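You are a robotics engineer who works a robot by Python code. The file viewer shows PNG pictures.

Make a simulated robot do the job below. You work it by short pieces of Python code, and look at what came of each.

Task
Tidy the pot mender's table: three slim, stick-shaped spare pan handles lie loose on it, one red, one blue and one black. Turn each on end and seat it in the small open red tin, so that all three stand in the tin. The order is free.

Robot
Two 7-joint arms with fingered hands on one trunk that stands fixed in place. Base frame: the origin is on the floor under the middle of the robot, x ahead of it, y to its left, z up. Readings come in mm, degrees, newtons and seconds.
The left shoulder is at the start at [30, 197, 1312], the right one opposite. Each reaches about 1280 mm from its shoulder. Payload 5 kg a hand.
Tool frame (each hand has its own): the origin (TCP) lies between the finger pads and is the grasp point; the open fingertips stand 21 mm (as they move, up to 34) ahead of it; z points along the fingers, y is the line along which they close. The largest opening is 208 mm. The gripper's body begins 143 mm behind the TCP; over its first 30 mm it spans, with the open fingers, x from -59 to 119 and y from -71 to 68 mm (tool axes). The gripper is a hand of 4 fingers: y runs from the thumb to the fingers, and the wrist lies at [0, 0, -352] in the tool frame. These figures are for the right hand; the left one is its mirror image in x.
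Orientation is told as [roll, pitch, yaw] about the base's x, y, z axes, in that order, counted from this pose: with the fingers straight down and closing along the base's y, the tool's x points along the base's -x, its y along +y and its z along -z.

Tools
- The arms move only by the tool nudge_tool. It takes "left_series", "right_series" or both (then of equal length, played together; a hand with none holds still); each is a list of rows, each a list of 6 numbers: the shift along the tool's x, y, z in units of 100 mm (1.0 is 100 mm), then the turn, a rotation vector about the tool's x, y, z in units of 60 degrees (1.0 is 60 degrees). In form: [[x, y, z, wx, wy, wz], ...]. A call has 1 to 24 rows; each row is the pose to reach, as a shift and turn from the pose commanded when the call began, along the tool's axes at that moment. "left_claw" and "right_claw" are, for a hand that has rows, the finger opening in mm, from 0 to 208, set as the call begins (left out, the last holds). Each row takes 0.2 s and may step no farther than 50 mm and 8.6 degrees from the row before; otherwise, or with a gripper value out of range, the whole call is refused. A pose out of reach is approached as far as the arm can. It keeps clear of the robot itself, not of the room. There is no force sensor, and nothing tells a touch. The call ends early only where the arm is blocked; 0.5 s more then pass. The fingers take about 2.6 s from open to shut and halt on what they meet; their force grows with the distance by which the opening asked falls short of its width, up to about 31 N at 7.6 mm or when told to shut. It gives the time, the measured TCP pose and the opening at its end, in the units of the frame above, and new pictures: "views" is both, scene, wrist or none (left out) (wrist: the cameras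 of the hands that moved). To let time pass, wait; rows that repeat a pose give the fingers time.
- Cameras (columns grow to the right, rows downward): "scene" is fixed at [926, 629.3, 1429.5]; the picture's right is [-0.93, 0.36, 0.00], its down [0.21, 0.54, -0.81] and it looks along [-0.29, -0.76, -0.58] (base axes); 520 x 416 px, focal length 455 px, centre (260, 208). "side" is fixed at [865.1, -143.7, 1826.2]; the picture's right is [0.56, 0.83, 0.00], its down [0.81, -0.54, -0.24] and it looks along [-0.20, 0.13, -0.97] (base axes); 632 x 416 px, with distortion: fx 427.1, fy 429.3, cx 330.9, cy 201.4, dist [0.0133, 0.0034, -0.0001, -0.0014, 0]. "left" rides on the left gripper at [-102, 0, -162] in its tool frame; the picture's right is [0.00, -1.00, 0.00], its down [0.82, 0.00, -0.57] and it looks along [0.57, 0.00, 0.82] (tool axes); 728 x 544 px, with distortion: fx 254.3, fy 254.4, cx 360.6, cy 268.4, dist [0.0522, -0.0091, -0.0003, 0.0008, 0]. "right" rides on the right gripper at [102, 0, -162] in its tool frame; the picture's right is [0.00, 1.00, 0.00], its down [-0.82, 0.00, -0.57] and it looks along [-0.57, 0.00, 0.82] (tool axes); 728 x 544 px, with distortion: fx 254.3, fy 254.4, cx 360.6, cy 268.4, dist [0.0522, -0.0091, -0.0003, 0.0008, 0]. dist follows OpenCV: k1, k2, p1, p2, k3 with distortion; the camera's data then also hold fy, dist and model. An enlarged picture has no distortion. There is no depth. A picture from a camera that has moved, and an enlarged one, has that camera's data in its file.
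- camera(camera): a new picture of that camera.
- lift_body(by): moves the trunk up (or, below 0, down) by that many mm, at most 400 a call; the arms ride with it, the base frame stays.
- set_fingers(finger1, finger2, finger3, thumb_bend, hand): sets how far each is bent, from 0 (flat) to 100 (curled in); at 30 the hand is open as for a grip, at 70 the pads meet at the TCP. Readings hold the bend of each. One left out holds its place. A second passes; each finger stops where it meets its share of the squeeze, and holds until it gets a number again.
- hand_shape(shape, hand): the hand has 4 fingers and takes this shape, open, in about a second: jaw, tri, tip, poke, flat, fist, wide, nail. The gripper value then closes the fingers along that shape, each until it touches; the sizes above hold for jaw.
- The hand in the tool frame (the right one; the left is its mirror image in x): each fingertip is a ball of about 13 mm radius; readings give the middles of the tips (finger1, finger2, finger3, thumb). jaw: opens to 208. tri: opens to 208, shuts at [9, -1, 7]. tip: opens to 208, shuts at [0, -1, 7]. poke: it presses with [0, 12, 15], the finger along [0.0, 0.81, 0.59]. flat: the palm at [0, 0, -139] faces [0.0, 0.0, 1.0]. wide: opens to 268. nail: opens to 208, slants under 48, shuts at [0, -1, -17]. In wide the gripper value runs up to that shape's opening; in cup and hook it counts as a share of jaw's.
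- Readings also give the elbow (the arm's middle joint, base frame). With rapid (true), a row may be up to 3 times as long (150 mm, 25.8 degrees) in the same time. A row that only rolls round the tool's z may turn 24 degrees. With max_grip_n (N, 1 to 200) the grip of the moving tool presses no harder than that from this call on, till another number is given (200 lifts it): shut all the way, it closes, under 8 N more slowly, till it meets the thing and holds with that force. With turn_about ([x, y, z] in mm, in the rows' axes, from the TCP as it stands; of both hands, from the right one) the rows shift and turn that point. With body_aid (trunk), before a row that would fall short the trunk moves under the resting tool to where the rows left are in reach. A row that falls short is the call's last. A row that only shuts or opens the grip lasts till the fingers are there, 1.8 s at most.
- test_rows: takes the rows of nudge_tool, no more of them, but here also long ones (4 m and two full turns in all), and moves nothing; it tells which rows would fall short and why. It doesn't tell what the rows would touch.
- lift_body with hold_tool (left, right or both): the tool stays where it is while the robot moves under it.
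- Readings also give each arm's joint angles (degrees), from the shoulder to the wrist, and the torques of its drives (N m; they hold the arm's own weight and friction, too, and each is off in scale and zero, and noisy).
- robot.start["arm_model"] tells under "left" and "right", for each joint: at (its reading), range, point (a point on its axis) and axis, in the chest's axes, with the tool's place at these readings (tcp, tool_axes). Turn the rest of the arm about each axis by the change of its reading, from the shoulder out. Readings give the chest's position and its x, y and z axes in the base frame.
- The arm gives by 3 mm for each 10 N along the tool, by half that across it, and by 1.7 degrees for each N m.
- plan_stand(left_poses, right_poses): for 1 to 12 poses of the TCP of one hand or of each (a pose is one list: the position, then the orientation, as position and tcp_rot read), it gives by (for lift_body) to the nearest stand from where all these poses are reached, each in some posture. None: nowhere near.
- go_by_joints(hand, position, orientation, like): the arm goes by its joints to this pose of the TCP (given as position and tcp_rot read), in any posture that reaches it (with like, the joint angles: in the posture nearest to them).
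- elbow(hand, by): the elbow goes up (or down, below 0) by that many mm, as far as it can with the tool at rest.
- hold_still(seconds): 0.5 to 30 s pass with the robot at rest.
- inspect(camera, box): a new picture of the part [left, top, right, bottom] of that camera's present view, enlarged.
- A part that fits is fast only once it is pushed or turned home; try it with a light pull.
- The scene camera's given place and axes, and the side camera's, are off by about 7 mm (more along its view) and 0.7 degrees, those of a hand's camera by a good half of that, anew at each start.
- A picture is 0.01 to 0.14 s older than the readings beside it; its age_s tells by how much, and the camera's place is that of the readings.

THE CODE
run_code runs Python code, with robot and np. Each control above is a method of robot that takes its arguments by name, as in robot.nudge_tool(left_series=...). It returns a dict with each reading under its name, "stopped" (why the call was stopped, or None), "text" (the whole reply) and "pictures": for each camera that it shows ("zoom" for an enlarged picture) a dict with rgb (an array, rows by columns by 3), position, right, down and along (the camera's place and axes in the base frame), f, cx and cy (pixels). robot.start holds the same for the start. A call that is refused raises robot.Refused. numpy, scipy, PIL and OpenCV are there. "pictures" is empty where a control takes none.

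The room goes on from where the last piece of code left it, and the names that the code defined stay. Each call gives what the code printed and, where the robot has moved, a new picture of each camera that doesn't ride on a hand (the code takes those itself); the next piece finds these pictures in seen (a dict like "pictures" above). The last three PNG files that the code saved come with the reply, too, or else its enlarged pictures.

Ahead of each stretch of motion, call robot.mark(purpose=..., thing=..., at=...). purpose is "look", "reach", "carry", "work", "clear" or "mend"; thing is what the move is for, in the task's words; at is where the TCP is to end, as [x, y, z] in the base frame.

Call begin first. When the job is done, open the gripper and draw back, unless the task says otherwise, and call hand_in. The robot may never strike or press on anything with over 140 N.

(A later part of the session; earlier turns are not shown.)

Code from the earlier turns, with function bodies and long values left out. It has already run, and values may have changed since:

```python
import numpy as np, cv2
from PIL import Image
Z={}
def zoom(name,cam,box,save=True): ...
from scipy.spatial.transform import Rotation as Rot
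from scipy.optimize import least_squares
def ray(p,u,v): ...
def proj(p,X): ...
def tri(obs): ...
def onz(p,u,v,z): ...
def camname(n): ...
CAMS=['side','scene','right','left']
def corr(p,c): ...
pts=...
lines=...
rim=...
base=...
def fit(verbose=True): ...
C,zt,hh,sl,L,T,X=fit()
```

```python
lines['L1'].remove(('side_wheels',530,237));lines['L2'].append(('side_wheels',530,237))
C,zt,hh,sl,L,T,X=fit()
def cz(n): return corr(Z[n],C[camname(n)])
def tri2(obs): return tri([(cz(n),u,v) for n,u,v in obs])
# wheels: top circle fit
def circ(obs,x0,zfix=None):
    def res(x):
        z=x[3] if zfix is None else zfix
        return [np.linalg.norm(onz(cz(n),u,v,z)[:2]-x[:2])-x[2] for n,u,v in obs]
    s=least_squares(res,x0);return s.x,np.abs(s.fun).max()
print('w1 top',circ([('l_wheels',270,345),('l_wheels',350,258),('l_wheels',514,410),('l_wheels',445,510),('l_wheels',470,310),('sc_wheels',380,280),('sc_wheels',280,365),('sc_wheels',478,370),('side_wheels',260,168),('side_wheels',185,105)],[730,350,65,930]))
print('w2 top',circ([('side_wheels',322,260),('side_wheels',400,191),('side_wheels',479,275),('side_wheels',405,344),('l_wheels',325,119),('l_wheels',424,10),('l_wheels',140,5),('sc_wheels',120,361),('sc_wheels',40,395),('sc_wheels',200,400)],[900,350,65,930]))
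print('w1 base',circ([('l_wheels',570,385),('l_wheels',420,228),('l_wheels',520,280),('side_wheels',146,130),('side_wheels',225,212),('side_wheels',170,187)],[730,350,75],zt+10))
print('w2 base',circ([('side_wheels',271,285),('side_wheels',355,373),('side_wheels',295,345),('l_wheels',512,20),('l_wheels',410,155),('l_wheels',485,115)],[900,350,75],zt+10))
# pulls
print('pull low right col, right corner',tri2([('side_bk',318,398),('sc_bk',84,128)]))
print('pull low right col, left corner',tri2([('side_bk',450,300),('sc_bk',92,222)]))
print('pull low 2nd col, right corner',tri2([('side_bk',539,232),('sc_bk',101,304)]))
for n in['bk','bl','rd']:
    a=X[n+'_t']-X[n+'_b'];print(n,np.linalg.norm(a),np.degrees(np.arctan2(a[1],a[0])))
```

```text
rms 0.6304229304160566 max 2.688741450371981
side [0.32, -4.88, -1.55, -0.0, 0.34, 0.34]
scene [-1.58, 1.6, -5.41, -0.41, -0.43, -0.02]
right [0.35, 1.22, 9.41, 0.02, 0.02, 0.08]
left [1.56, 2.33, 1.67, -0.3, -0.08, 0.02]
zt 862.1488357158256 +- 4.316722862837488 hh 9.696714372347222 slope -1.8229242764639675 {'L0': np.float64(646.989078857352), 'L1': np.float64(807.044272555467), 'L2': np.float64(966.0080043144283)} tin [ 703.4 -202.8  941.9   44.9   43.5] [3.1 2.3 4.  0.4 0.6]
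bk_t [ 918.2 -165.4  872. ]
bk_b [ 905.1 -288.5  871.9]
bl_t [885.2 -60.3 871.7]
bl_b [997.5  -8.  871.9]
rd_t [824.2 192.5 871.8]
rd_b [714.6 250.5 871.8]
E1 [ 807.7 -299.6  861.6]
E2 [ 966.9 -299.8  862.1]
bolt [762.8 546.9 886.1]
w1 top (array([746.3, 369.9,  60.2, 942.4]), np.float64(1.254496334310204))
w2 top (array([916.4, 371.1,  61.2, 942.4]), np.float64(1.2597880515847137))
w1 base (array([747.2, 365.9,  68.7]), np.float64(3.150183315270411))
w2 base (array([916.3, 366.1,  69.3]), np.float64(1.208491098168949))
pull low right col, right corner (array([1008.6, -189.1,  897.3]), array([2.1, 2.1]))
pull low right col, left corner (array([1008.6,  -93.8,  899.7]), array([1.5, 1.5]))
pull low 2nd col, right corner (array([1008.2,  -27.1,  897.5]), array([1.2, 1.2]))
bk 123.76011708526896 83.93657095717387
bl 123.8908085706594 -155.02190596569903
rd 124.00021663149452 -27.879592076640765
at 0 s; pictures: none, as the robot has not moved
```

```python
AM=robot.start['arm_model']
CH=np.array(robot.start['chest position']);CA=np.array(robot.start['chest axes']).T
R0=np.diag([-1.,1,-1])
def Rof(rpy): return Rot.from_euler('xyz',rpy,degrees=True).as_matrix()@R0
def rpyof(R): return Rot.from_matrix(R@R0.T).as_euler('xyz',degrees=True)
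def fk(h,q,dz=0,full=False):
    m=AM[h];R=np.eye(3);t=np.zeros(3);ps=[]
    for a,p,ax,qq in zip(m['at'],m['point'],m['axis'],q):
        p=np.array(p);ps.append(R@p+t)
        Ri=Rot.from_rotvec(np.array(ax)/np.linalg.norm(ax)*np.radians(qq-a)).as_matrix()
        t=t+R@(p-Ri@p);R=R@Ri
    pos=CH+[0,0,dz]+CA@(R@np.array(m['tcp'])+t);Rt=CA@R@np.array(m['tool_axes']).T
    if full: return pos,Rt,[CH+[0,0,dz]+CA@p for p in ps]
    return pos,Rt
for h in['left','right']:
    p,R,ps=fk(h,AM[h]['at'],full=True);print(h,p,robot.start[h+'_position'],rpyof(R),ps[3],robot.start[h+'_elbow'])
def ik(h,pos,R,q0,dz=0,w=0.02):
    lo,hi=np.array(AM[h]['range']).T;q0=np.clip(q0,lo+1.1,hi-1.1)
    def res(q):
        p,Rt=fk(h,q,dz);return np.concatenate([p-pos,np.degrees(Rot.from_matrix(Rt@R.T).as_rotvec())*5,w*(q-q0)])
    s=least_squares(res,q0,bounds=(lo+1,hi-1));return s.x,np.linalg.norm(s.fun[:6])
def unit(v): v=np.array(v,float);return v/np.linalg.norm(v)
def az(d): return np.array([np.cos(np.radians(d)),np.sin(np.radians(d)),0])
UP=np.array([0,0,1.])
def graspR(a,alpha,sx,beta=0):
    # a: butt->tang; alpha lean to the tang; sx: tool x along +a(1) or -a(-1); beta roll about a
    al=np.radians(alpha);z=-np.cos(al)*UP-np.sin(al)*a;x=sx*(np.cos(al)*a-np.sin(al)*UP)
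    return Rot.from_rotvec(a*np.radians(beta)).as_matrix()@np.array([x,np.cross(z,x),z]).T
def placeR(h,alpha,sx):
    al=np.radians(alpha);z=np.cos(al)*h-np.sin(al)*UP;x=sx*(np.cos(al)*UP+np.sin(al)*h)
    return np.array([x,np.cross(z,x),z]).T
A={n:unit((X[n+'_t']-X[n+'_b'])*[1,1,0]) for n in['bk','bl','rd']}
G={n:X[n+'_b']+100*A[n] for n in A}
for n,h,sx,als,qi in[('bk','right',-1,[0,10,20,30],[5,50,-10,40,-20,80,-160]),('bl','right',1,[0,15,30,45],[5,50,-10,60,-20,60,-90]),('rd','left',-1,[0,10,20],[-8,50,0,60,-20,70,80]),('rd','left',1,[0,10,20],[-8,50,0,60,-20,70,-100])]:
    for al in als:
        R=graspR(A[n],al,sx);q,e=ik(h,G[n]+[0,0,12],R,np.array(qi,float))
        print(n,h,sx,al,'rpy',rpyof(R),'q',q,'err %.1f'%e)
        for hz in([45,70,90] if h=='right' else[-30,-50,-70]):
            q2,e=ik(h,np.array([703,-203,965.]),placeR(az(hz),al,sx),q)
            print('      place',hz,q2,'%.1f'%e)
```

```text
left [ 724.6  186.  1149.7] [729.6, 186.7, 1143.5] [-0.  -0.2  0. ] [ 328.9  287.6 1677.9] [327.8, 287.8, 1675.7]
right [ 718.2 -365.5 1063.2] [723.6, -366.1, 1058.7] [ 0.  -0.2  0. ] [ 338.9 -351.9 1647. ] [338.7, -351.1, 1644.8]
bk right -1 0 rpy [ 0.   0.  83.9] q [   0.2   74.5   -2.9   42.4  -19.3   64.1 -166.3] err 0.0
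      place 45 [ 52.9  63.1  14.9 109.  -93.6 -62.9 -95. ] 0.0
      place 70 [  81.4  117.    96.7   87.9  -52.2   68.3 -171. ] 15.2
      place 90 [  64.2  117.   111.2   66.9  -55.8   95.6 -171. ] 30.9
bk right -1 10 rpy [ 0.  10.  83.9] q [  -4.8   78.5   -7.9   37.7  -23.8   68.6 -161. ] err 0.0
      place 45 [  91.3   94.1   69.9  114.2  -42.    15.9 -171. ] 0.0
      place 70 [  81.2  107.    89.3   91.   -49.9   61.7 -171. ] 0.0
      place 90 [  62.7  117.   114.7   69.3  -64.5   97.7 -171. ] 7.5
bk right -1 20 rpy [-0.  20.  83.9] q [  -8.5   85.2  -12.7   28.6  -27.5   75.7 -157.8] err 0.0
      place 45 [  83.6   76.6   62.6  117.9  -31.7    6.2 -168.9] 0.0
      place 70 [  78.7   89.9   77.4   95.6  -41.4   50.3 -171. ] 0.0
      place 90 [  65.2  107.7  102.8   74.2  -61.    90.1 -171. ] 0.0
bk right -1 30 rpy [ 0.  30.  83.9] q [  -9.8   96.2  -18.2   10.8  -30.2   86.4 -158.2] err 4.4
      place 45 [  74.4   62.    55.4  119.9  -29.4    1.4 -158.7] 0.0
      place 70 [  73.    74.2   66.8   99.3  -33.2   41.4 -171. ] 0.0
      place 90 [  65.8   93.2   87.3   79.9  -53.2   78.4 -171. ] 0.0
bl right 1 0 rpy [ 0.  0. 25.] q [ -8.   78.3  -2.2  40.8 -19.6  64.9 -98.5] err 0.0
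      place 45 [ 49.2  62.4  10.5 109.   88.7  66.5 -95.1] 0.0
      place 70 [ 47.8  67.   14.1  85.5  55.6  73.1 -64.8] 0.0
      place 90 [ 41.   75.9  13.9  60.6  40.2  91.8 -49.3] 0.0
bl right 1 15 rpy [  0. -15.  25.] q [ -5.7  65.5  -1.1  69.2 -23.9  35.1 -93.5] err 0.0
      place 45 [ 46.   52.1  11.2 116.2  93.7  51.1 -92.9] 0.0
      place 70 [ 48.1  58.   18.1  93.4  48.5  57.3 -58.1] 0.0
      place 90 [ 39.2  65.7  13.7  71.   33.6  78.6 -47.4] 0.0
bl right 1 30 rpy [  0. -30.  25.] q [ -5.2  60.2  -4.7  86.1 -25.    7.9 -91.9] err 0.0
      place 45 [ 35.4  42.8   6.1 119.9  98.   38.  -86.3] 0.0
      place 70 [ 41.8  49.3  15.6  99.3  43.8  45.5 -49.7] 0.0
      place 90 [ 33.2  56.3   9.2  79.9  29.9  67.1 -44.4] 0.0
bl right 1 45 rpy [ -0. -45.  25.] q [ -1.9  59.9  -5.2  96.6 -20.5 -17.6 -99.6] err 0.0
      place 45 [ 52.1  43.3  36.5 119.6  47.2   2.6 -35.9] 0.0
      place 70 [ 28.3  42.3   5.9 102.7  38.9  37.6 -38.5] 0.0
      place 90 [ 23.   48.9   1.3  87.1  26.6  56.8 -39.3] 0.0
rd left -1 0 rpy [  0.    0.  -27.9] q [  0.8  58.7  -2.8  76.4 -24.5  46.9  77.1] err 0.0
      place -30 [ 12.   86.3  21.2 117.2 -31.2 -87.1  42. ] 0.0
      place -50 [ 30.1  84.2  28.9 112.9 -58.2 -54.4  48.1] 0.0
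      place -70 [ 23.1  77.6  20.  100.2 -89.2 -51.6  85.5] 0.0
rd left -1 10 rpy [  0.   10.  -27.9] q [ -1.3  66.   -3.6  62.5 -24.   63.1  76.3] err 0.0
      place -30 [ -1.   76.1  14.1 122.1 -14.4 -83.5  52.9] 0.0
      place -50 [ 23.8  75.8  27.1 117.7 -43.6 -50.9  46.4] 0.0
      place -70 [ 26.1  73.4  26.9 105.1 -87.6 -35.4  84.6] 0.0
rd left -1 20 rpy [  0.   20.  -27.9] q [ -2.5  76.2  -4.6  43.6 -23.9  81.   74.1] err 0.0
      place -30 [-13.9  67.3   5.9 124.5  -2.3 -72.4  63.4] 0.0
      place -50 [ 14.2  66.8  22.4 120.3 -30.9 -46.4  49.7] 0.0
      place -70 [-16.   64.6 -18.3 108.1 113.4  62.1 -80.5] 0.0
rd left 1 0 rpy [  0.    0.  152.1] q [   0.8   58.7   -2.8   76.3  -24.5   46.9 -102.9] err 0.0
      place -30 [  12.    86.3   21.2  117.2  -31.2  -87.1 -138. ] 0.0
      place -50 [  30.1   84.2   29.   112.9  -58.1  -54.4 -131.9] 0.0
      place -70 [ 23.1  77.6  20.  100.2 -89.2 -51.6 -94.5] 0.0
rd left 1 10 rpy [  0.  -10.  152.1] q [  -1.2   66.    -3.6   62.5  -23.9   63.1 -103.7] err 0.0
      place -30 [  -1.    76.1   14.1  122.1  -14.4  -83.5 -127.1] 0.0
      place -50 [  23.8   75.8   27.1  117.7  -43.6  -50.8 -133.6] 0.0
      place -70 [ 26.1  73.4  27.  105.1 -87.6 -35.4 -95.3] 0.0
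rd left 1 20 rpy [  0.  -20.  152.1] q [  -2.4   76.2   -4.6   43.6  -23.9   81.  -105.9] err 0.0
      place -30 [ -13.9   67.3    5.9  124.5   -2.3  -72.4 -116.6] 0.0
      place -50 [  14.2   66.8   22.4  120.3  -30.9  -46.4 -130.3] 0.0
      place -70 [  41.2   82.5   51.5  108.1  -55.8   -0.3 -137.6] 0.0
at 0 s; pictures: none, as the robot has not moved
```

```python
robot.mark(purpose="reach",thing="black pan handle",at=[915,-189,877])
r=robot.hand_shape(shape="tip",hand="right");print(r['text'])
last=r
p=robot.camera(camera='right')['pictures']['right'];Image.fromarray(p['rgb']).save('r0.png')
zoom('side_hand','side',[60,150,320,390]);zoom('sc_hand','scene',[130,0,290,130])
```

```text
t: 0.9
left_position: [729.8, 186.7, 1143.5]
left_tcp_rot: [0.2, 0.1, 0.1]
left_width: 207.8
left_shape: jaw
left_bend: [30.0, 30.0, 30.0, 30.0]
left_fingertips: [[-37.2, 116.5, 7.9], [0.0, 117.3, 7.9], [37.2, 116.6, 7.1], [0.3, -120.1, 5.2]]
left_joint angles: [-7.9, 33.8, -2.5, 88.6, -21.3, 61.3, 106.7]
left_joint torques: [-14.96, -45.66, 7.47, -17.74, -0.49, 0.39, 0.19]
left_elbow: [327.8, 287.8, 1675.7]
right_position: [723.9, -366.2, 1058.8]
right_tcp_rot: [0.0, 0.2, 0.0]
right_width: 207.6
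right_shape: tip
right_bend: [1.0, 30.0, 1.0, 22.0]
right_fingertips: [[37.4, 161.3, -18.3], [-0.3, 115.8, 9.0], [-37.6, 161.9, -18.5], [0.3, -120.4, 5.6]]
right_joint angles: [4.7, 35.2, -8.0, 89.4, -18.8, 53.2, -90.1]
right_joint torques: [-20.24, -51.49, 6.71, -17.78, 0.27, 1.01, 0.1]
right_elbow: [340.0, -349.6, 1646.1]
trunk travel left (down, up): [-165.0, 325.0]
chest position: [6.0, -1.1, 1311.4]
chest axes: [[1.0, 0.0, -0.0044], [0.0, 1.0, 0.0005], [0.0044, -0.0005, 1.0]]
side_hand (415, 632, 3) {'position': array([ 865.1, -143.7, 1826.2]), 'right': array([0.6, 0.8, 0. ]), 'down': array([ 0.8, -0.5, -0.2]), 'along': array([-0.2,  0.1, -1. ]), 'f': 743.7, 'cx': 559.0, 'cy': 89.0, 'age_s': 0.066}
sc_hand (416, 520, 3) {'position': array([ 926. ,  629.3, 1429.5]), 'right': array([-0.9,  0.4,  0. ]), 'down': array([ 0.2,  0.5, -0.8]), 'along': array([-0.3, -0.8, -0.6]), 'f': 1457.1, 'cx': 420.0, 'cy': 665.6, 'age_s': 0.068}
at 1 s; pictures: scene, side, r0.png, side_hand.png, sc_hand.png
```

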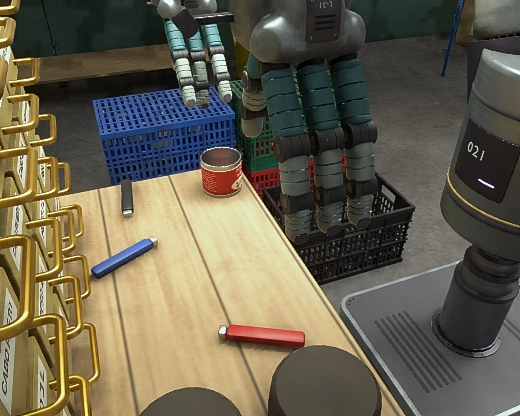

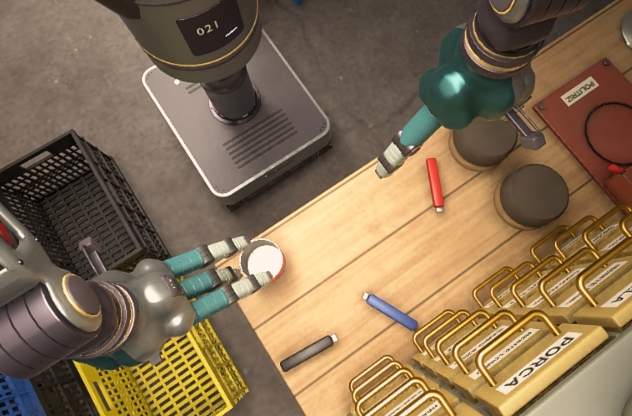

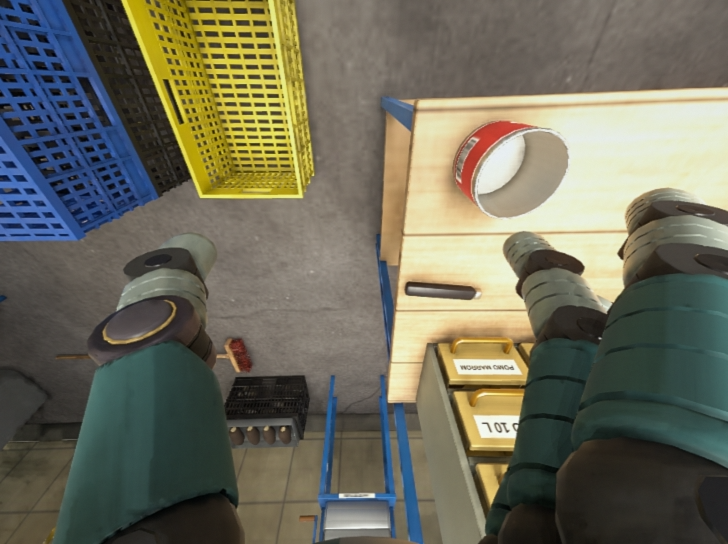

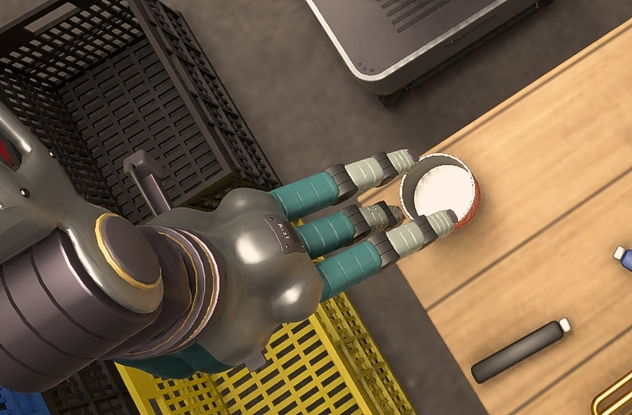

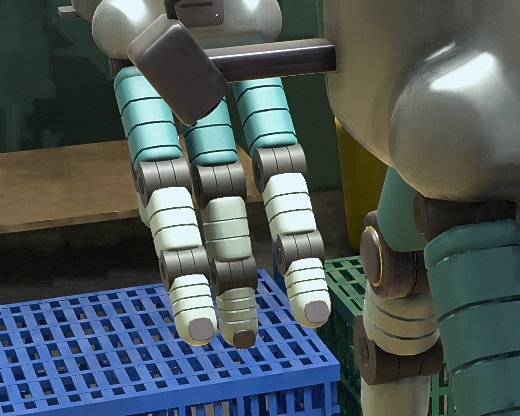

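```python
last=r
zoom('r_rack','right',[400,310,560,430]);zoom('side_rack2','side',[330,340,450,416]);zoom('r_tin2','right',[440,105,590,235])
```

```text
r_rack (543, 728, 3) {'position': array([ 620.5, -366.5, 1219.8]), 'right': array([0., 1., 0.]), 'down': array([ 0.8, -0. ,  0.6]), 'along': array([ 0.6, -0. , -0.8]), 'f': 1169.7, 'cx': -169.9, 'cy': -186.1, 'age_s': 0.047}
side_rack2 (415, 632, 3) {'position': array([ 865.1, -143.7, 1826.2]), 'right': array([0.6, 0.8, 0. ]), 'down': array([ 0.8, -0.5, -0.2]), 'along': array([-0.2,  0.1, -1. ]), 'f': 2252.1, 'cx': 4.3, 'cy': -716.7, 'age_s': 0.066}
r_tin2 (543, 728, 3) {'position': array([ 620.5, -366.5, 1219.8]), 'right': array([0., 1., 0.]), 'down': array([ 0.8, -0. ,  0.6]), 'along': array([ 0.6, -0. , -0.8]), 'f': 1084.0, 'cx': -272.6, 'cy': 679.7, 'age_s': 0.047}
at 1 s; pictures: r_rack.png, side_rack2.png, r_tin2.png
```

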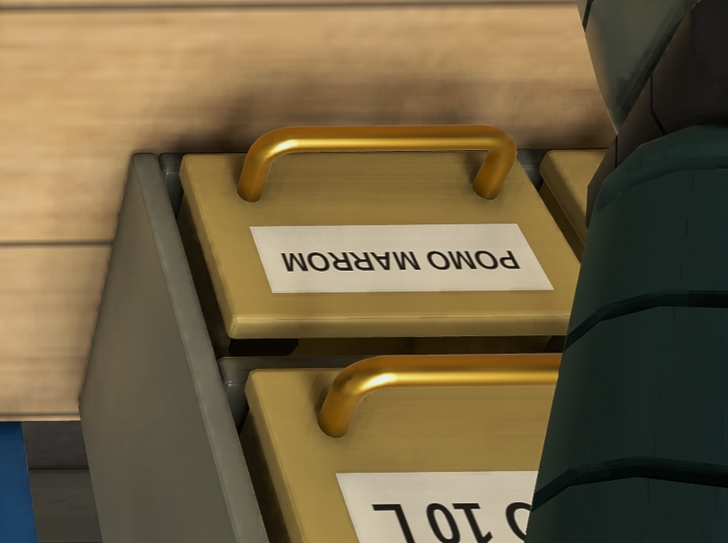

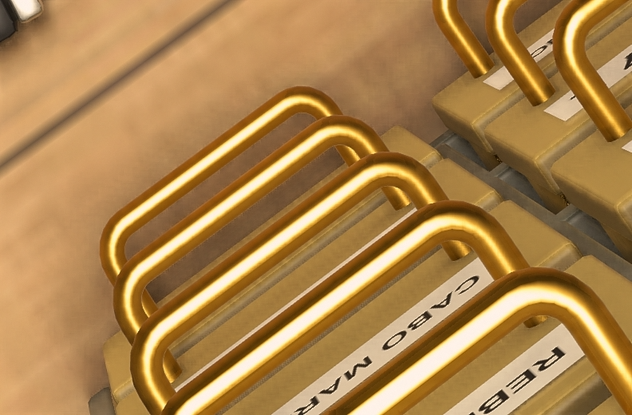

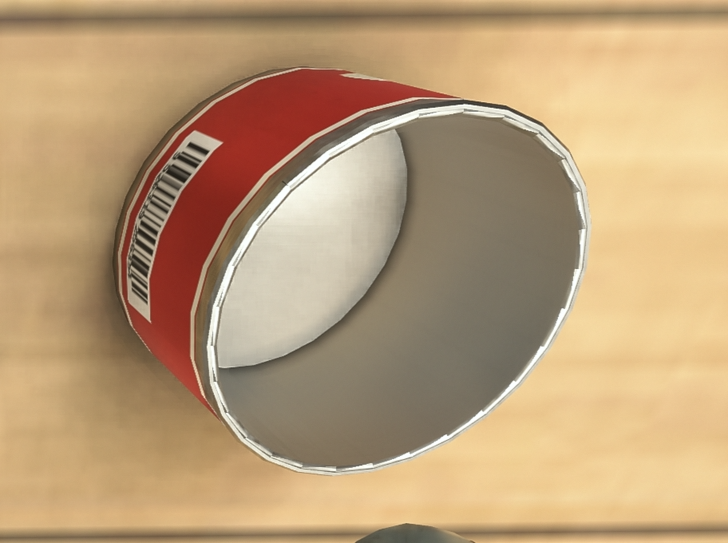

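```python
print('cab front corner',onz(cz('r_rack'),133,154,zt),onz(cz('side_rack2'),89,403,zt),'back',onz(cz('r_rack'),79,400,zt))
print('pull',tri2([('r_rack',268,143),('side_rack2',112,245)]),tri2([('r_rack',497,141),('side_rack2',305,100)]))
print('pull2',tri2([('r_rack',358,375),('side_rack2',127,290)]))
fl=[('r_tin2',407,180),('r_tin2',380,275),('r_tin2',310,342),('r_tin2',235,367),('r_tin2',400,140),('side_tin',226,200),('side_tin',250,145),('side_tin',310,117),('side_tin',245,258),('side_tin',355,127)]
print('floor',circ(fl,[703,-203,42,866]))
print('rim inner',circ([('r_tin2',582,220),('r_tin2',340,465),('r_tin2',219,365),('r_tin2',460,114),('r_tin2',290,190),('r_tin2',490,400),('side_tin',194,190),('side_tin',285,91),('side_tin',384,180),('side_tin',292,280)],[703,-203,42,940]))
# handle sections
def width(n,p1,p2,z):
    return np.linalg.norm(onz(cz(n),*p1,z)-onz(cz(n),*p2,z))
print('w',width('l_red',(312,273),(376,302),zt+12),width('side_bk',(160,268),(178,304),zt+12),width('side_bk',(470,129),(450,163),zt+12))
print('tang end',onz(cz('l_red'),441,72,zt+14),X['rd_t'],'body end',onz(cz('l_red'),420,118,zt+16),'butt',onz(cz('l_red'),275,463,zt+16),X['rd_b'])
```

```text
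cab front corner [1060.  -229.3  862.1] [1059.6 -230.6  862.1] back [1269.5 -229.8  862.1]
pull (array([1011.8, -188.1,  896.1]), array([0., 0.])) (array([1010.8,  -95.2,  896.8]), array([0.3, 0.3]))
pull2 (array([1010.9, -187.8,  994.9]), array([0.7, 0.7]))
floor (array([ 703.3, -203.3,   41.3,  866.5]), np.float64(0.3613994521326873))
rim inner (array([ 703.4, -202.5,   42. ,  942.4]), np.float64(0.5976942019867124))
w 22.681066006339467 23.542404382835475 24.290397181854356
tang end [829.8 189.5 876.1] [824.2 192.5 871.8] body end [818.2 196.  878.1] butt [714.9 249.7 878.1] [714.6 250.5 871.8]
at 1 s; pictures: none, as the robot has not moved
```

```python
from scipy.spatial.transform import Slerp
from scipy.interpolate import CubicSpline, PchipInterpolator
def pose(h,r=None):
    r=r or last
    return np.array(r[h+'_position'],float),Rof(r[h+'_tcp_rot'])
def rows_of(p0,Ra,path):
    return [list(np.concatenate([Ra.T@(p-p0)/100,np.degrees(Rot.from_matrix(Ra.T@R).as_rotvec())/60])) for p,R in path]
def ang(Ra,Rb): return np.degrees(Rot.from_matrix(Ra.T@Rb).magnitude())
def slerp(Ra,Rb,s): return Ra@Rot.from_rotvec(Rot.from_matrix(Ra.T@Rb).as_rotvec()*s).as_matrix()
def bez(ps,s):
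    ps=[np.array(p,float) for p in ps]
    while len(ps)>1: ps=[(1-s)*a+s*b for a,b in zip(ps,ps[1:])]
    return ps[0]
def sstep(s,a=0,b=1):
    s=np.clip((s-a)/(b-a),0,1);return s*s*(3-2*s)
def sample(f,vmax=40,wmax=8.0,ease=True):
    # f(s)->(p,R); equal-effort steps, softened at both ends
    ss=np.linspace(0,1,401);Ps=[f(s) for s in ss]
    d=np.array([max(np.linalg.norm(b[0]-a[0])/vmax,ang(a[1],b[1])/wmax) for a,b in zip(Ps,Ps[1:])])
    c=np.concatenate([[0],np.cumsum(d+1e-9)]);n=int(np.ceil(c[-1]+(1.0 if ease else 0)))
    w=np.ones(n)
    if ease and n>=3: w[0]=w[-1]=0.5
    t=np.cumsum(w)/w.sum()*c[-1]
    return [f(s) for s in np.interp(t,c,ss)]
def handpts(h,op):
    m=1 if h=='right' else -1;S=[]
    def seg(a,b,r0,r1,nm):
        for s in np.linspace(0,1,6): S.append((np.array(a)*(1-s)+np.array(b)*s,r0*(1-s)+r1*s,nm))
    for x in(37,-37): seg((x,52,-150),(x,161.5,-18.4),20,14,'idle%+d'%x)
    y=op/2+13;z=-89.5+np.sqrt(110.5**2-(y-65)**2)
    for sg,nm in((1,'f2'),(-1,'thumb')):
        seg((0,sg*52,-150),(0,sg*65,-89),20,20,nm);seg((0,sg*65,-89),(0,sg*y,z),19,13,nm+'tip')
    for x in(-35,35):
        for yy in(-43,43):
            for zz in(-165,-200): S.append((np.array([x,yy,zz]),28,'body'))
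    for zz in(-240,-290,-352): S.append((np.array([0,0,zz]),60,'wrist'))
    S.append((np.array([m*102,0,-168]),26,'cam'))
    return S
def boxd(p,lo,hi):
    d=np.maximum(np.array(lo)-p,p-np.array(hi));return np.linalg.norm(np.maximum(d,0))+min(d.max(),0)
def cyld(p,c,r,z0,z1):
    d=np.array([np.linalg.norm(p[:2]-c)-r,max(z0-p[2],p[2]-z1)]);return np.linalg.norm(np.maximum(d,0))+min(d.max(),0)
def clear(h,path,op,extra={}):
    ob={'table':lambda p:boxd(p,[636,-300,zt-40],[1300,1200,zt]),'tin':lambda p:cyld(p,T[:2],45,zt,T[2]),
        'pulls':lambda p:boxd(p,[1005,-194,zt],[1270,900,1420]),'drawers':lambda p:boxd(p,[1045,-219,zt],[1270,900,1420]),'cab':lambda p:boxd(p,[1059,-230,zt],[1270,900,1420]),
        'w1':lambda p:cyld(p,np.array([746,368]),68,zt,943),'w2':lambda p:cyld(p,np.array([916,368]),68,zt,943)}
    ob.update(extra);best={}
    for i,(p,R) in enumerate(path):
        for c,r_,nm in handpts(h,op):
            w=p+R@c
            for k,fn in ob.items():
                d=fn(w)-r_
                if k not in best or d<best[k][0]: best[k]=(round(float(d),1),nm,i)
    return {k:v for k,v in best.items() if v[0]<70}
def track(h,path,q=None):
    q=np.array(last[h+'_joint angles'] if q is None else q,float);out=[]
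    for p,R in path:
        q,e=ik(h,p,R,q,w=0.05);out.append(np.append(q,e))
    return np.array(out)
# black: lower end = tang. u points from the lower to the upper end
u_bk=az(83.9-2+180);al_bk=28
tang_end=X['bk_t']+5.5*A['bk']
g_bk=tang_end-105*A['bk'];g_bk[2]=zt
Rg=graspR(u_bk,al_bk,-1);print(rpyof(Rg),Rg[:,1])
tipz=16 # tip centres ahead of TCP at the pre-grasp opening
pg=g_bk+[0,0,14]-Rg[:,2]*tipz
pre=pg+[0,-22,62]
p0,Ra=pose('right')
f=lambda s:(bez([p0,p0*0.5+pre*0.5+[20,-20,40],pre+[0,-15,45],pre],s),slerp(Ra,Rg,sstep(s,0,1)*0.5+0.5*s))
path=sample(f);print(len(path),pg,pre)
print(clear('right',path,208));print(clear('right',path,44));print(clear('right',[(pre,Rg),(pg,Rg)],44))
tr=track('right',path+[(pg,Rg)]);print(tr[::3],tr[-1])
print(robot.test_rows(right_series=rows_of(p0,Ra,path+[(pg,Rg)]))['text'])
for hz in[-20,0,20,45,70]:
    print(hz,ang(Rg,placeR(az(hz),al_bk,-1)),ik('right',np.array([720,-200,975.]),placeR(az(hz),al_bk,-1),tr[-1,:7]))
```

```text
[  0.   28.  -98.1] [ 1.  -0.1  0. ]
14 [ 906.6 -271.8  890.3] [ 906.6 -293.8  952.3]
{'tin': (55.0, 'thumbtip', 13), 'pulls': (15.0, 'idle+37', 7), 'drawers': (11.1, 'idle+37', 9), 'cab': (12.4, 'idle+37', 10)}
{'table': (62.2, 'f2tip', 13), 'pulls': (15.0, 'idle+37', 7), 'drawers': (11.1, 'idle+37', 9), 'cab': (12.4, 'idle+37', 10)}
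{'table': (0.2, 'f2tip', 1), 'pulls': (62.8, 'idle+37', 1), 'drawers': (37.8, 'idle+37', 1), 'cab': (26.8, 'idle+37', 1)}
[[  4.9  38.9  -7.9  83.4 -17.   56.2 -88.3   0. ]
 [  6.8  51.5  -8.3  61.4  -7.2  68.9 -73.2   0. ]
 [  9.6  61.1  -8.6  44.7   1.3  77.6 -55.4   0. ]
 [ 12.4  67.6  -8.2  34.7   8.7  80.4 -36.1   0. ]
 [ 14.2  68.5  -8.   38.1  15.6  73.5 -17.9   0. ]] [ 14.5  72.2  -7.7  40.5  17.2  66.9 -16.1   0. ]
every row is in reach
right fingertips at the last pose, as now bent (base frame): [[1069.0, -269.0, 925.0], [1021.0, -283.0, 884.0], [1060.0, -334.0, 890.0], [787.0, -251.0, 886.0]]
-20 113.3843943624233 (array([-60.3,  83.9, -55.9, 133.2,  20.7, -44.4, -41.2]), np.float64(0.018533715155902762))
0 124.78165455507195 (array([-29.5,  60.9, -40. , 137.3,  -1.4, -70.1, -74.1]), np.float64(0.021841262381873533))
20 137.3499847284336 (array([  10.5,   44.9,  -12.6,  133. ,  -33.4,  -59.2, -101.9]), np.float64(0.02465903636323167))
45 154.13734985337436 (array([  76.6,   67.5,   60.8,  118.1,  -69. ,    5.8, -121.8]), np.float64(0.02713071420255629))
70 171.59300563526776 (array([  73. ,   78.3,   70.9,   96.7,  -36.9,   44.5, -168.5]), np.float64(0.019078482913444352))
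at 1 s; pictures: scene, side
```

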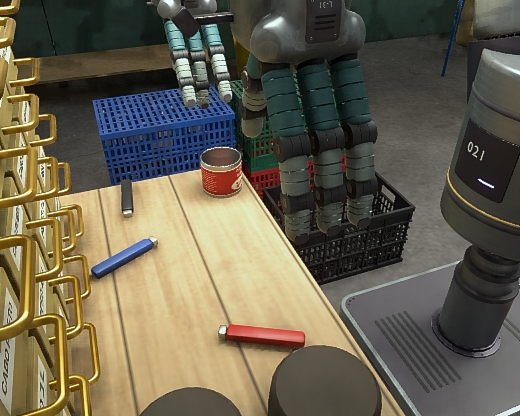

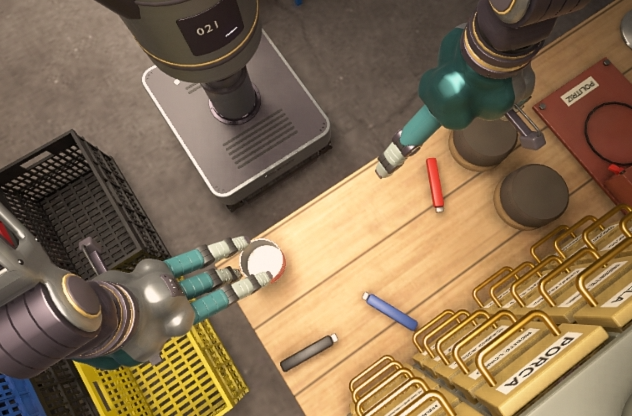

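```python
f=lambda s:(bez([p0,[760,-385,1052],[880,-365,1015],pre],s),slerp(Ra,Rg,1-(1-s)**1.35))
path=sample(f);print(len(path))
for i in range(0,len(path)): print(i,path[i][0],clear('right',[path[i]],120))
print(robot.test_rows(right_series=rows_of(p0,Ra,path))['text'])
```

```text
14
0 [ 727.2 -367.7 1058.1] {}
1 [ 735.3 -370.3 1056.3] {}
2 [ 744.9 -372.  1053.8] {}
3 [ 756.1 -372.8 1050.6] {}
4 [ 768.8 -372.7 1046.5] {}
5 [ 782.7 -371.5 1041.6] {}
6 [ 797.8 -369.  1035.8] {}
7 [ 813.8 -365.2 1028.8] {}
8 [ 830.7 -359.7 1020.6] {}
9 [ 848.  -352.3 1010.9] {'drawers': (66.7, 'idle+37', 0), 'cab': (69.7, 'idle+37', 0)}
10 [ 865.6 -342.2  999.2] {'drawers': (61.7, 'idle+37', 0), 'cab': (58.4, 'idle+37', 0)}
11 [ 883.1 -328.5  984.7] {'drawers': (64.7, 'idle+37', 0), 'cab': (55.8, 'idle+37', 0)}
12 [ 900.  -307.6  964.7] {'drawers': (65.9, 'idle+37', 0), 'cab': (54.9, 'idle+37', 0)}
13 [ 906.6 -293.8  952.3] {'table': (58.8, 'f2tip', 0), 'drawers': (59.8, 'idle+37', 0), 'cab': (48.8, 'idle+37', 0)}
every row is in reach
right fingertips at the last pose, as now bent (base frame): [[1069.0, -291.0, 987.0], [1020.0, -305.0, 946.0], [1059.0, -356.0, 952.0], [786.0, -273.0, 948.0]]
at 1 s; pictures: scene, side
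```

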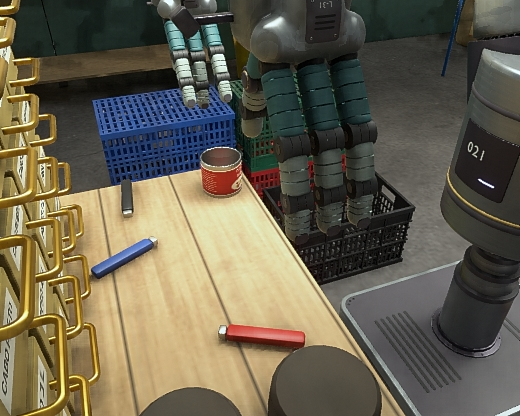

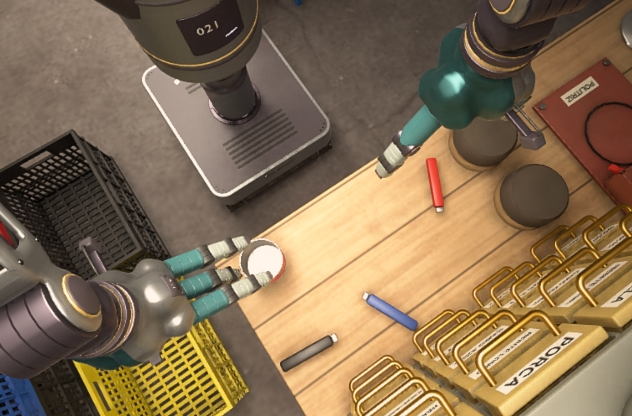

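```python
CMD={'right':pose('right'),'left':pose('left')}
def go(h,path,claw=None,base=None,**kw):
    global last
    p0,Ra=base or CMD[h]
    a={h+'_series':rows_of(p0,Ra,path)}
    if claw is not None:a[h+'_claw']=claw
    last=robot.nudge_tool(**a,**kw);CMD[h]=path[-1]
    p,R=pose(h)
    print('t',last['t'],'stopped',last['stopped'],'pos',p,'err',p-path[-1][0],'rot err',np.degrees(Rot.from_matrix(R@path[-1][1].T).as_rotvec()),'w',last[h+'_width'])
    print(' tips',last[h+'_fingertips'],'q',last[h+'_joint angles'],'tq',last[h+'_joint torques'],'chest',last['chest position'])
    return last
robot.mark(purpose="reach",thing="black pan handle",at=[float(v) for v in pg.round()])
go('right',path,claw=40,views='wrist')
Z['r_pre1']=last['pictures']['right'];Image.fromarray(Z['r_pre1']['rgb']).resize((1456,1088),Image.LANCZOS).save('r_pre1.png')
```

```text
t 4.2 stopped None pos [ 905.  -294.4  951.1] err [-1.6 -0.6 -1.2] rot err [ 0.2  0.2 -0.1] w 40.4
 tips [[36.4, 163.6, -18.1], [-0.5, 26.4, 6.6], [-36.8, 162.8, -16.7], [-0.3, -35.4, 5.1]] q [13.5, 66.7, -10.3, 42.9, 19.2, 70.3, -16.5] tq [-25.04, -68.01, 6.87, -20.16, 2.28, 1.49, 0.27] chest [6.8, -0.4, 1309.2]
at 4 s; pictures: scene, side, r_pre1.png
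```

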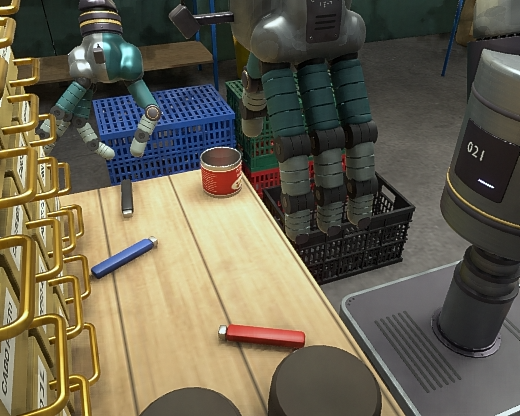

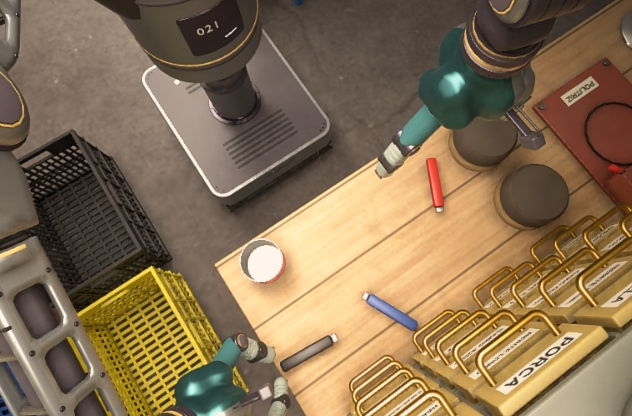

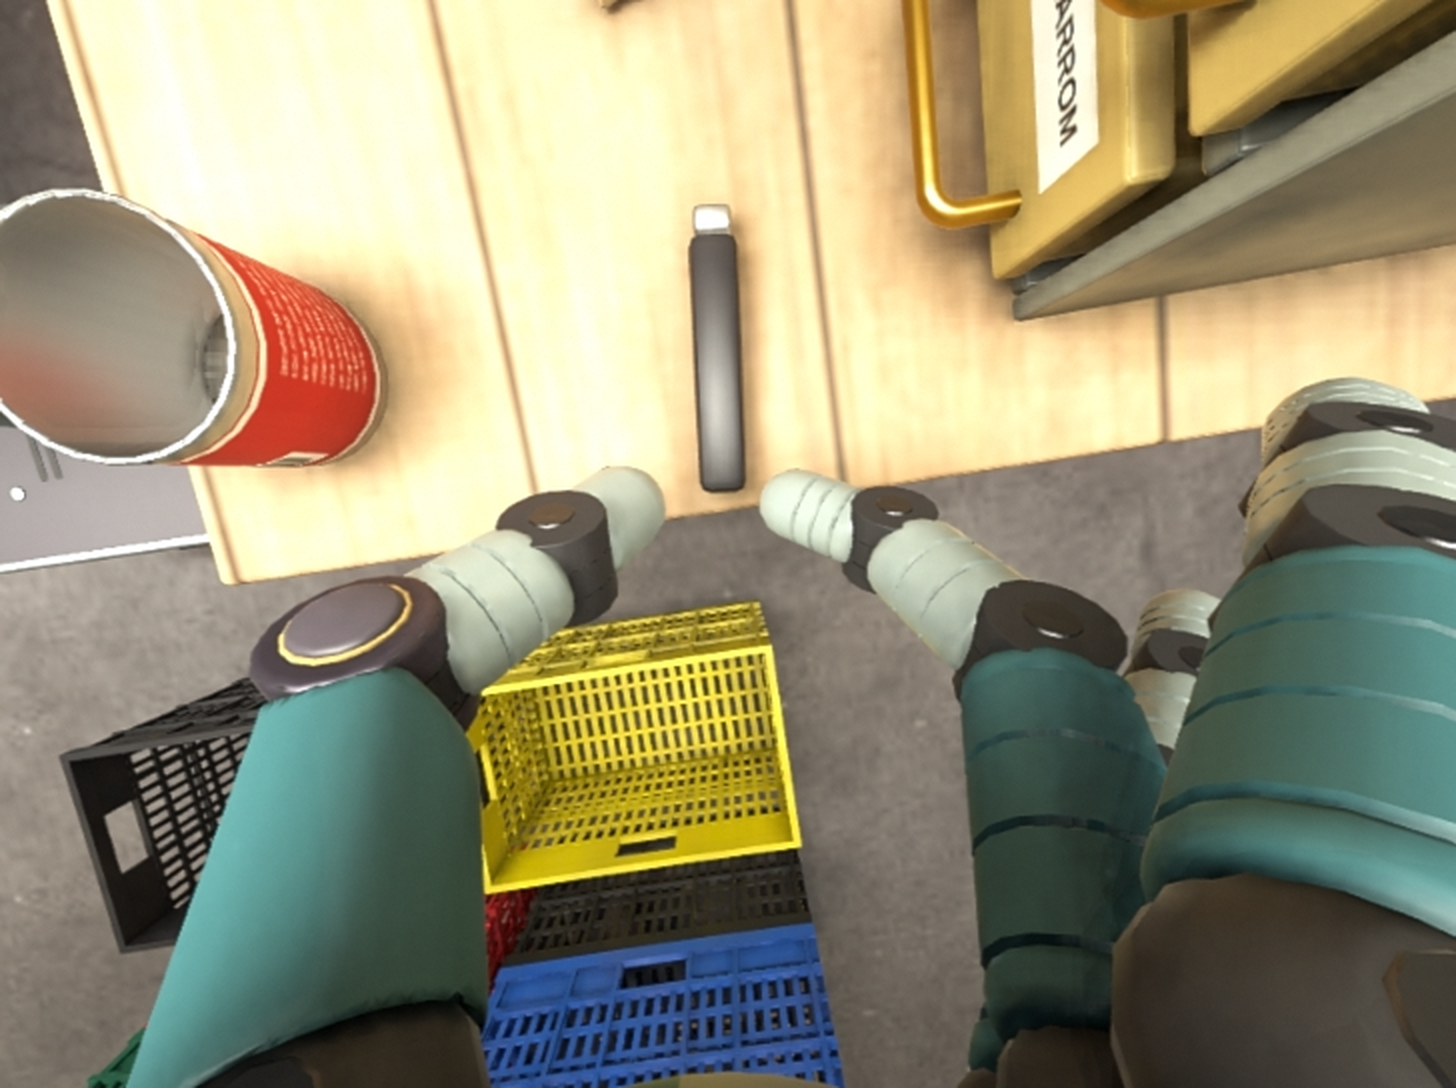

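```python
zoom('r_b1','right',[270,85,450,285]);zoom('r_b2','right',[0,80,270,310]);zoom('r_b3','right',[440,60,640,240])
```

```text
r_b1 (543, 728, 3) {'position': array([ 908.2, -280.8, 1140.4]), 'right': array([ 1. , -0.1, -0. ]), 'down': array([-0.1, -1. ,  0.1]), 'along': array([-0. , -0.1, -1. ]), 'f': 705.7, 'cx': 365.7, 'cy': 496.6, 'age_s': 0.03}
r_b2 (543, 728, 3) {'position': array([ 908.2, -280.8, 1140.4]), 'right': array([ 1. , -0.1, -0. ]), 'down': array([-0.1, -1. ,  0.1]), 'along': array([-0. , -0.1, -1. ]), 'f': 615.7, 'cx': 865.0, 'cy': 442.7, 'age_s': 0.03}
r_b3 (543, 728, 3) {'position': array([ 908.2, -280.8, 1140.4]), 'right': array([ 1. , -0.1, -0. ]), 'down': array([-0.1, -1. ,  0.1]), 'along': array([-0. , -0.1, -1. ]), 'f': 791.4, 'cx': -169.6, 'cy': 626.8, 'age_s': 0.03}
at 4 s; pictures: r_b1.png, r_b2.png, r_b3.png
```

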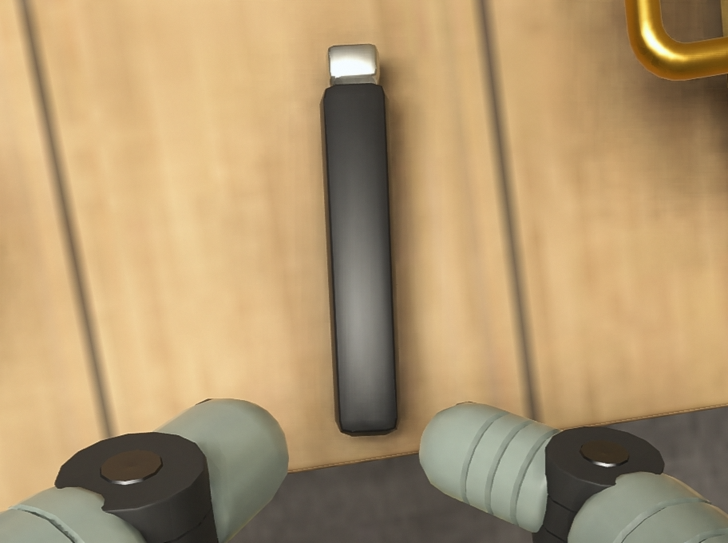

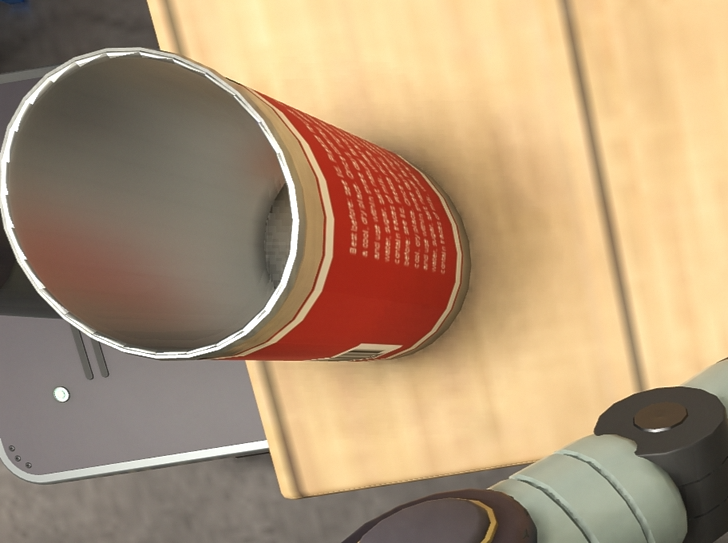

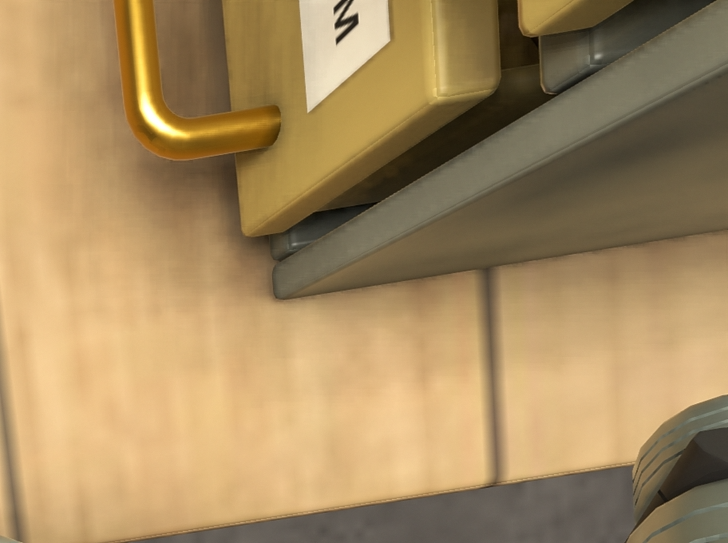

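```python
zoom('sc_b1','scene',[75,110,175,220]);zoom('side_b1','side',[200,245,350,410])
```

```text
sc_b1 (416, 520, 3) {'position': array([ 926. ,  629.3, 1429.5]), 'right': array([-0.9,  0.4,  0. ]), 'down': array([ 0.2,  0.5, -0.8]), 'along': array([-0.3, -0.8, -0.6]), 'f': 1722.0, 'cx': 770.5, 'cy': 370.6, 'age_s': 0.052}
side_b1 (415, 632, 3) {'position': array([ 865.1, -143.7, 1826.2]), 'right': array([0.6, 0.8, 0. ]), 'down': array([ 0.8, -0.5, -0.2]), 'along': array([-0.2,  0.1, -1. ]), 'f': 1082.7, 'cx': 457.1, 'cy': -109.7, 'age_s': 0.115}
at 4 s; pictures: sc_b1.png, side_b1.png
```

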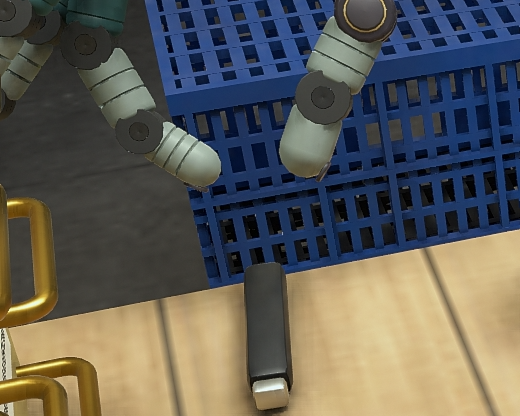

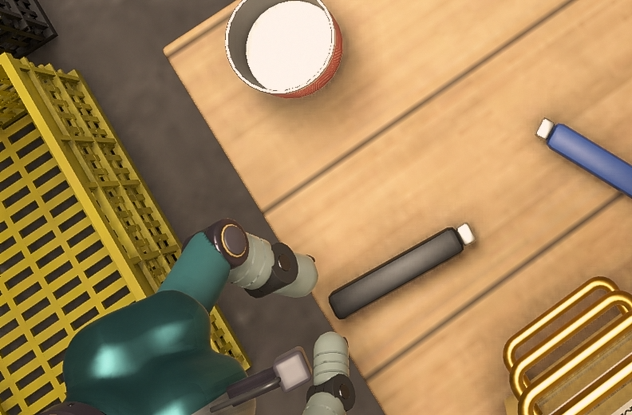

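```python
def tipw(h,i,r=None):
    r=r or last;p,R=pose(h,r);return p+R@np.array(r[h+'_fingertips'][i])
known=[(tipw('right',1),[('r_b1',466,448),('sc_b1',198,165),('side_b1',331,349)]),(tipw('right',3),[('r_b1',236,452),('sc_b1',304,153),('side_b1',298,273)])]
pts['bk_t'].append(('r_b1',353.5,65));pts['bk_b'].append(('r_b1',367,434))
pts['cab']=[('r_b3',274,298),('r_rack',131,154),('side_rack2',88,402)]
pts['E3']=[('r_b3',497,484),('r_edge',264,519)]
pts['corner']=[('r_b2',285,498),('r_edge',308,27),('side_b1',164,48)]
pts['pull']=[('r_rack',268,143),('side_rack2',112,245),('r_b3',157,125)]
lines['L0']+=[('r_b2',166,10),('r_b2',275,400),('r_b2',295,480)]
lines['L1']+=[('r_b1',24,10),('r_b1',105,420),('r_b2',566,10),('r_b2',638,380)]
lines['L2']+=[('r_b1',482,10),('r_b1',530,400)]
rim+=[('r_b2',135,47),('r_b2',299,220),('r_b2',175,359),('r_b2',0,185),('r_b2',50,300),('r_b2',250,100),('r_b2',265,315),('r_b2',45,78)]
base+=[('r_b2',471,258),('r_b2',440,333),('r_b2',445,192)]
def fit(verbose=True):
    names=list(pts)
    x0=np.concatenate([np.zeros(24),[864,9.5,0],[647,807,966],[703,-203,943,45,44]]+[tri(pts[n])[0] for n in names])
    def unpack(x):
        C={c:x[6*i:6*i+6] for i,c in enumerate(CAMS)}
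        return C,x[24],x[25],x[26],dict(zip(['L0','L1','L2'],x[27:30])),x[30:35],{n:x[35+3*i:38+3*i] for i,n in enumerate(names)}
    def res(x,lab=None):
        C,zt,hh,sl,L,T,X=unpack(x);r=[];cache={}
        def cp(n):
            if n not in cache: cache[n]=corr(Z[n],C[camname(n)])
            return cache[n]
        def add(v,l):
            for e in np.atleast_1d(v):
                r.append(e)
                if lab is not None: lab.append(l)
        for c in CAMS:
            s=(5,5,8,.5,.5,.5) if c in('side','scene') else (2.5,2.5,4,.3,.3,.3)
            add(C[c]/s,'prior '+c)
        def rep(W,z,u,v):
            p=cp(z);return (proj(p,W)[0]-[u,v])*((W-p['position'])@p['along'])/p['f']
        for W,obs in known:
            for z,u,v in obs: add(rep(W,z,u,v)/1.2,'known '+z)
        for n in names:
            for z,u,v in pts[n]: add(rep(X[n],z,u,v)/(1.5 if n.endswith('_b') or n in('corner','pull') else 0.9),n+' '+z)
            if n in('E1','E2'): add([(X[n][2]-zt)/.7,(X[n][0]-L['L'+n[1]]-sl*X[n][1]/1000)/.7],n)
            elif n in('E3','cab'): add((X[n][2]-zt)/1,n)
            elif n[:2] in('bk','bl','rd') and n[-1] in 'tb': add((X[n][2]-zt-hh)/.5,n)
        for l in lines:
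            for z,u,v in lines[l]:
                q=onz(cp(z),u,v,zt);add((q[0]-L[l]-sl*q[1]/1000)/1.2,l+z)
        for z,u,v in rim:
            q=onz(cp(z),u,v,T[2]);add((np.linalg.norm(q[:2]-T[:2])-T[3])/1.0,'rim'+z)
        for z,u,v in base:
            q=onz(cp(z),u,v,zt);add((np.linalg.norm(q[:2]-T[:2])-T[4])/1.5,'base'+z)
        return np.array(r)
    s=least_squares(res,x0)
    sd=np.sqrt(np.diag(np.linalg.inv(s.jac.T@s.jac)));out=unpack(s.x)
    if verbose:
        lab=[];rr=res(s.x,lab)
        print('rms',np.sqrt(np.mean(s.fun**2)),[(lab[i],round(float(rr[i]),1)) for i in np.argsort(-abs(rr))[:8]])
        for c in CAMS: print(c,np.round(out[0][c],2).tolist())
        print('zt',out[1],'+-',sd[24],'hh',out[2],'slope',out[3],out[4],'tin',out[5],sd[30:35])
        for n in names: print(n,out[6][n])
    return out
C,zt,hh,sl,L,T,X=fit()
```

```text
rms 0.6446587349278259 [('prior right', 2.6), ('known side_b1', 2.3), ('known side_b1', 2.0), ('rimside_tin', 2.0), ('known r_b1', -1.9), ('E1 r_edge', 1.7), ('L1side_bk', 1.6), ('bk_t r_bk', -1.5)]
side [4.64, -1.36, -6.0, 0.2, 0.15, 0.23]
scene [-1.51, 1.75, -9.38, -0.5, -0.46, -0.11]
right [0.49, -0.01, 10.43, -0.15, 0.02, 0.32]
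left [0.13, 2.11, 0.88, -0.26, -0.07, -0.1]
zt 860.6763682051275 +- 0.9420879710597317 hh 10.062796990925042 slope -3.7889777550093724 {'L0': np.float64(647.3360140062683), 'L1': np.float64(808.116065809213), 'L2': np.float64(968.0422799479863)} tin [ 704.5 -202.6  940.7   44.9   43.6] [0.7 0.8 0.9 0.2 0.5]
bk_t [ 920.4 -164.3  870.8]
bk_b [ 907.1 -288.8  870.7]
bl_t [886.8 -59.1 870.6]
bl_b [999.6  -6.3 870.8]
rd_t [825.1 194.6 870.8]
rd_b [714.9 252.6 870.8]
E1 [ 809.5 -299.6  860.1]
E2 [ 969.4 -299.6  860.5]
bolt [761.9 554.5 880.1]
cab [1061.8 -229.8  860.8]
E3 [1129.6 -300.4  860.4]
corner [ 638.7 -300.7  857.3]
pull [1014.1 -186.8  895.2]
at 4 s; pictures: none, as the robot has not moved
```

```python
A={n:unit((X[n+'_t']-X[n+'_b'])*[1,1,0]) for n in['bk','bl','rd']}
Rg=graspR(-A['bk'],28,-1)
gp=X['bk_b']+25*A['bk'];gp[2]=zt+14.5
pg=gp-Rg@np.array([0,-3,6.])
pm,Rm=pose('right');pc,Rc=CMD['right']
off=pm-pc;Roff=Rm@Rc.T
tgt=pg-off;Rt=Roff.T@Rg
path=sample(lambda s:(bez([pc,tgt+[0,-8,28],tgt],s),slerp(Rc,Rt,sstep(s,0,.7))),vmax=18)
print(pg,len(path),clear('right',[(pg,Rg)],36))
go('right',path,views='wrist')
print('target',pg,'got',pose('right')[0])
zoom('r_g1','right',[270,100,450,300]);zoom('sc_g1','scene',[85,140,175,225])
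```

```text
[ 912.4 -267.1  880.5] 6 {'table': (-7.0, 'thumbtip', 0), 'pulls': (52.4, 'idle+37', 0), 'drawers': (27.4, 'idle+37', 0), 'cab': (16.4, 'idle+37', 0)}
t 5.8 stopped None pos [ 913.3 -267.3  884.3] err [-0.8 -0.8  2.6] rot err [ 0.2  0.1 -0. ] w 40.2
 tips [[37.1, 163.7, -20.1], [-0.2, 31.9, 7.9], [-36.7, 164.6, -19.9], [-0.3, -35.4, 5.1]] q [13.7, 73.5, -9.4, 38.1, 18.7, 68.8, -17.9] tq [-26.0, -60.03, 6.06, -17.41, 1.8, 0.86, 0.03] chest [4.8, -1.6, 1310.6]
target [ 912.4 -267.1  880.5] got [ 913.3 -267.3  884.3]
r_g1 (543, 728, 3) {'position': array([ 913.9, -252.1, 1075.5]), 'right': array([ 1. , -0.1,  0. ]), 'down': array([-0.1, -1. ,  0.1]), 'along': array([-0. , -0.1, -1. ]), 'f': 702.7, 'cx': 365.7, 'cy': 455.5, 'age_s': 0.038}
sc_g1 (416, 520, 3) {'position': array([ 926. ,  629.3, 1429.5]), 'right': array([-0.9,  0.4,  0. ]), 'down': array([ 0.2,  0.5, -0.8]), 'along': array([-0.3, -0.8, -0.6]), 'f': 2228.5, 'cx': 896.2, 'cy': 332.8, 'age_s': 0.06}
at 6 s; pictures: scene, side, r_g1.png, sc_g1.png
```

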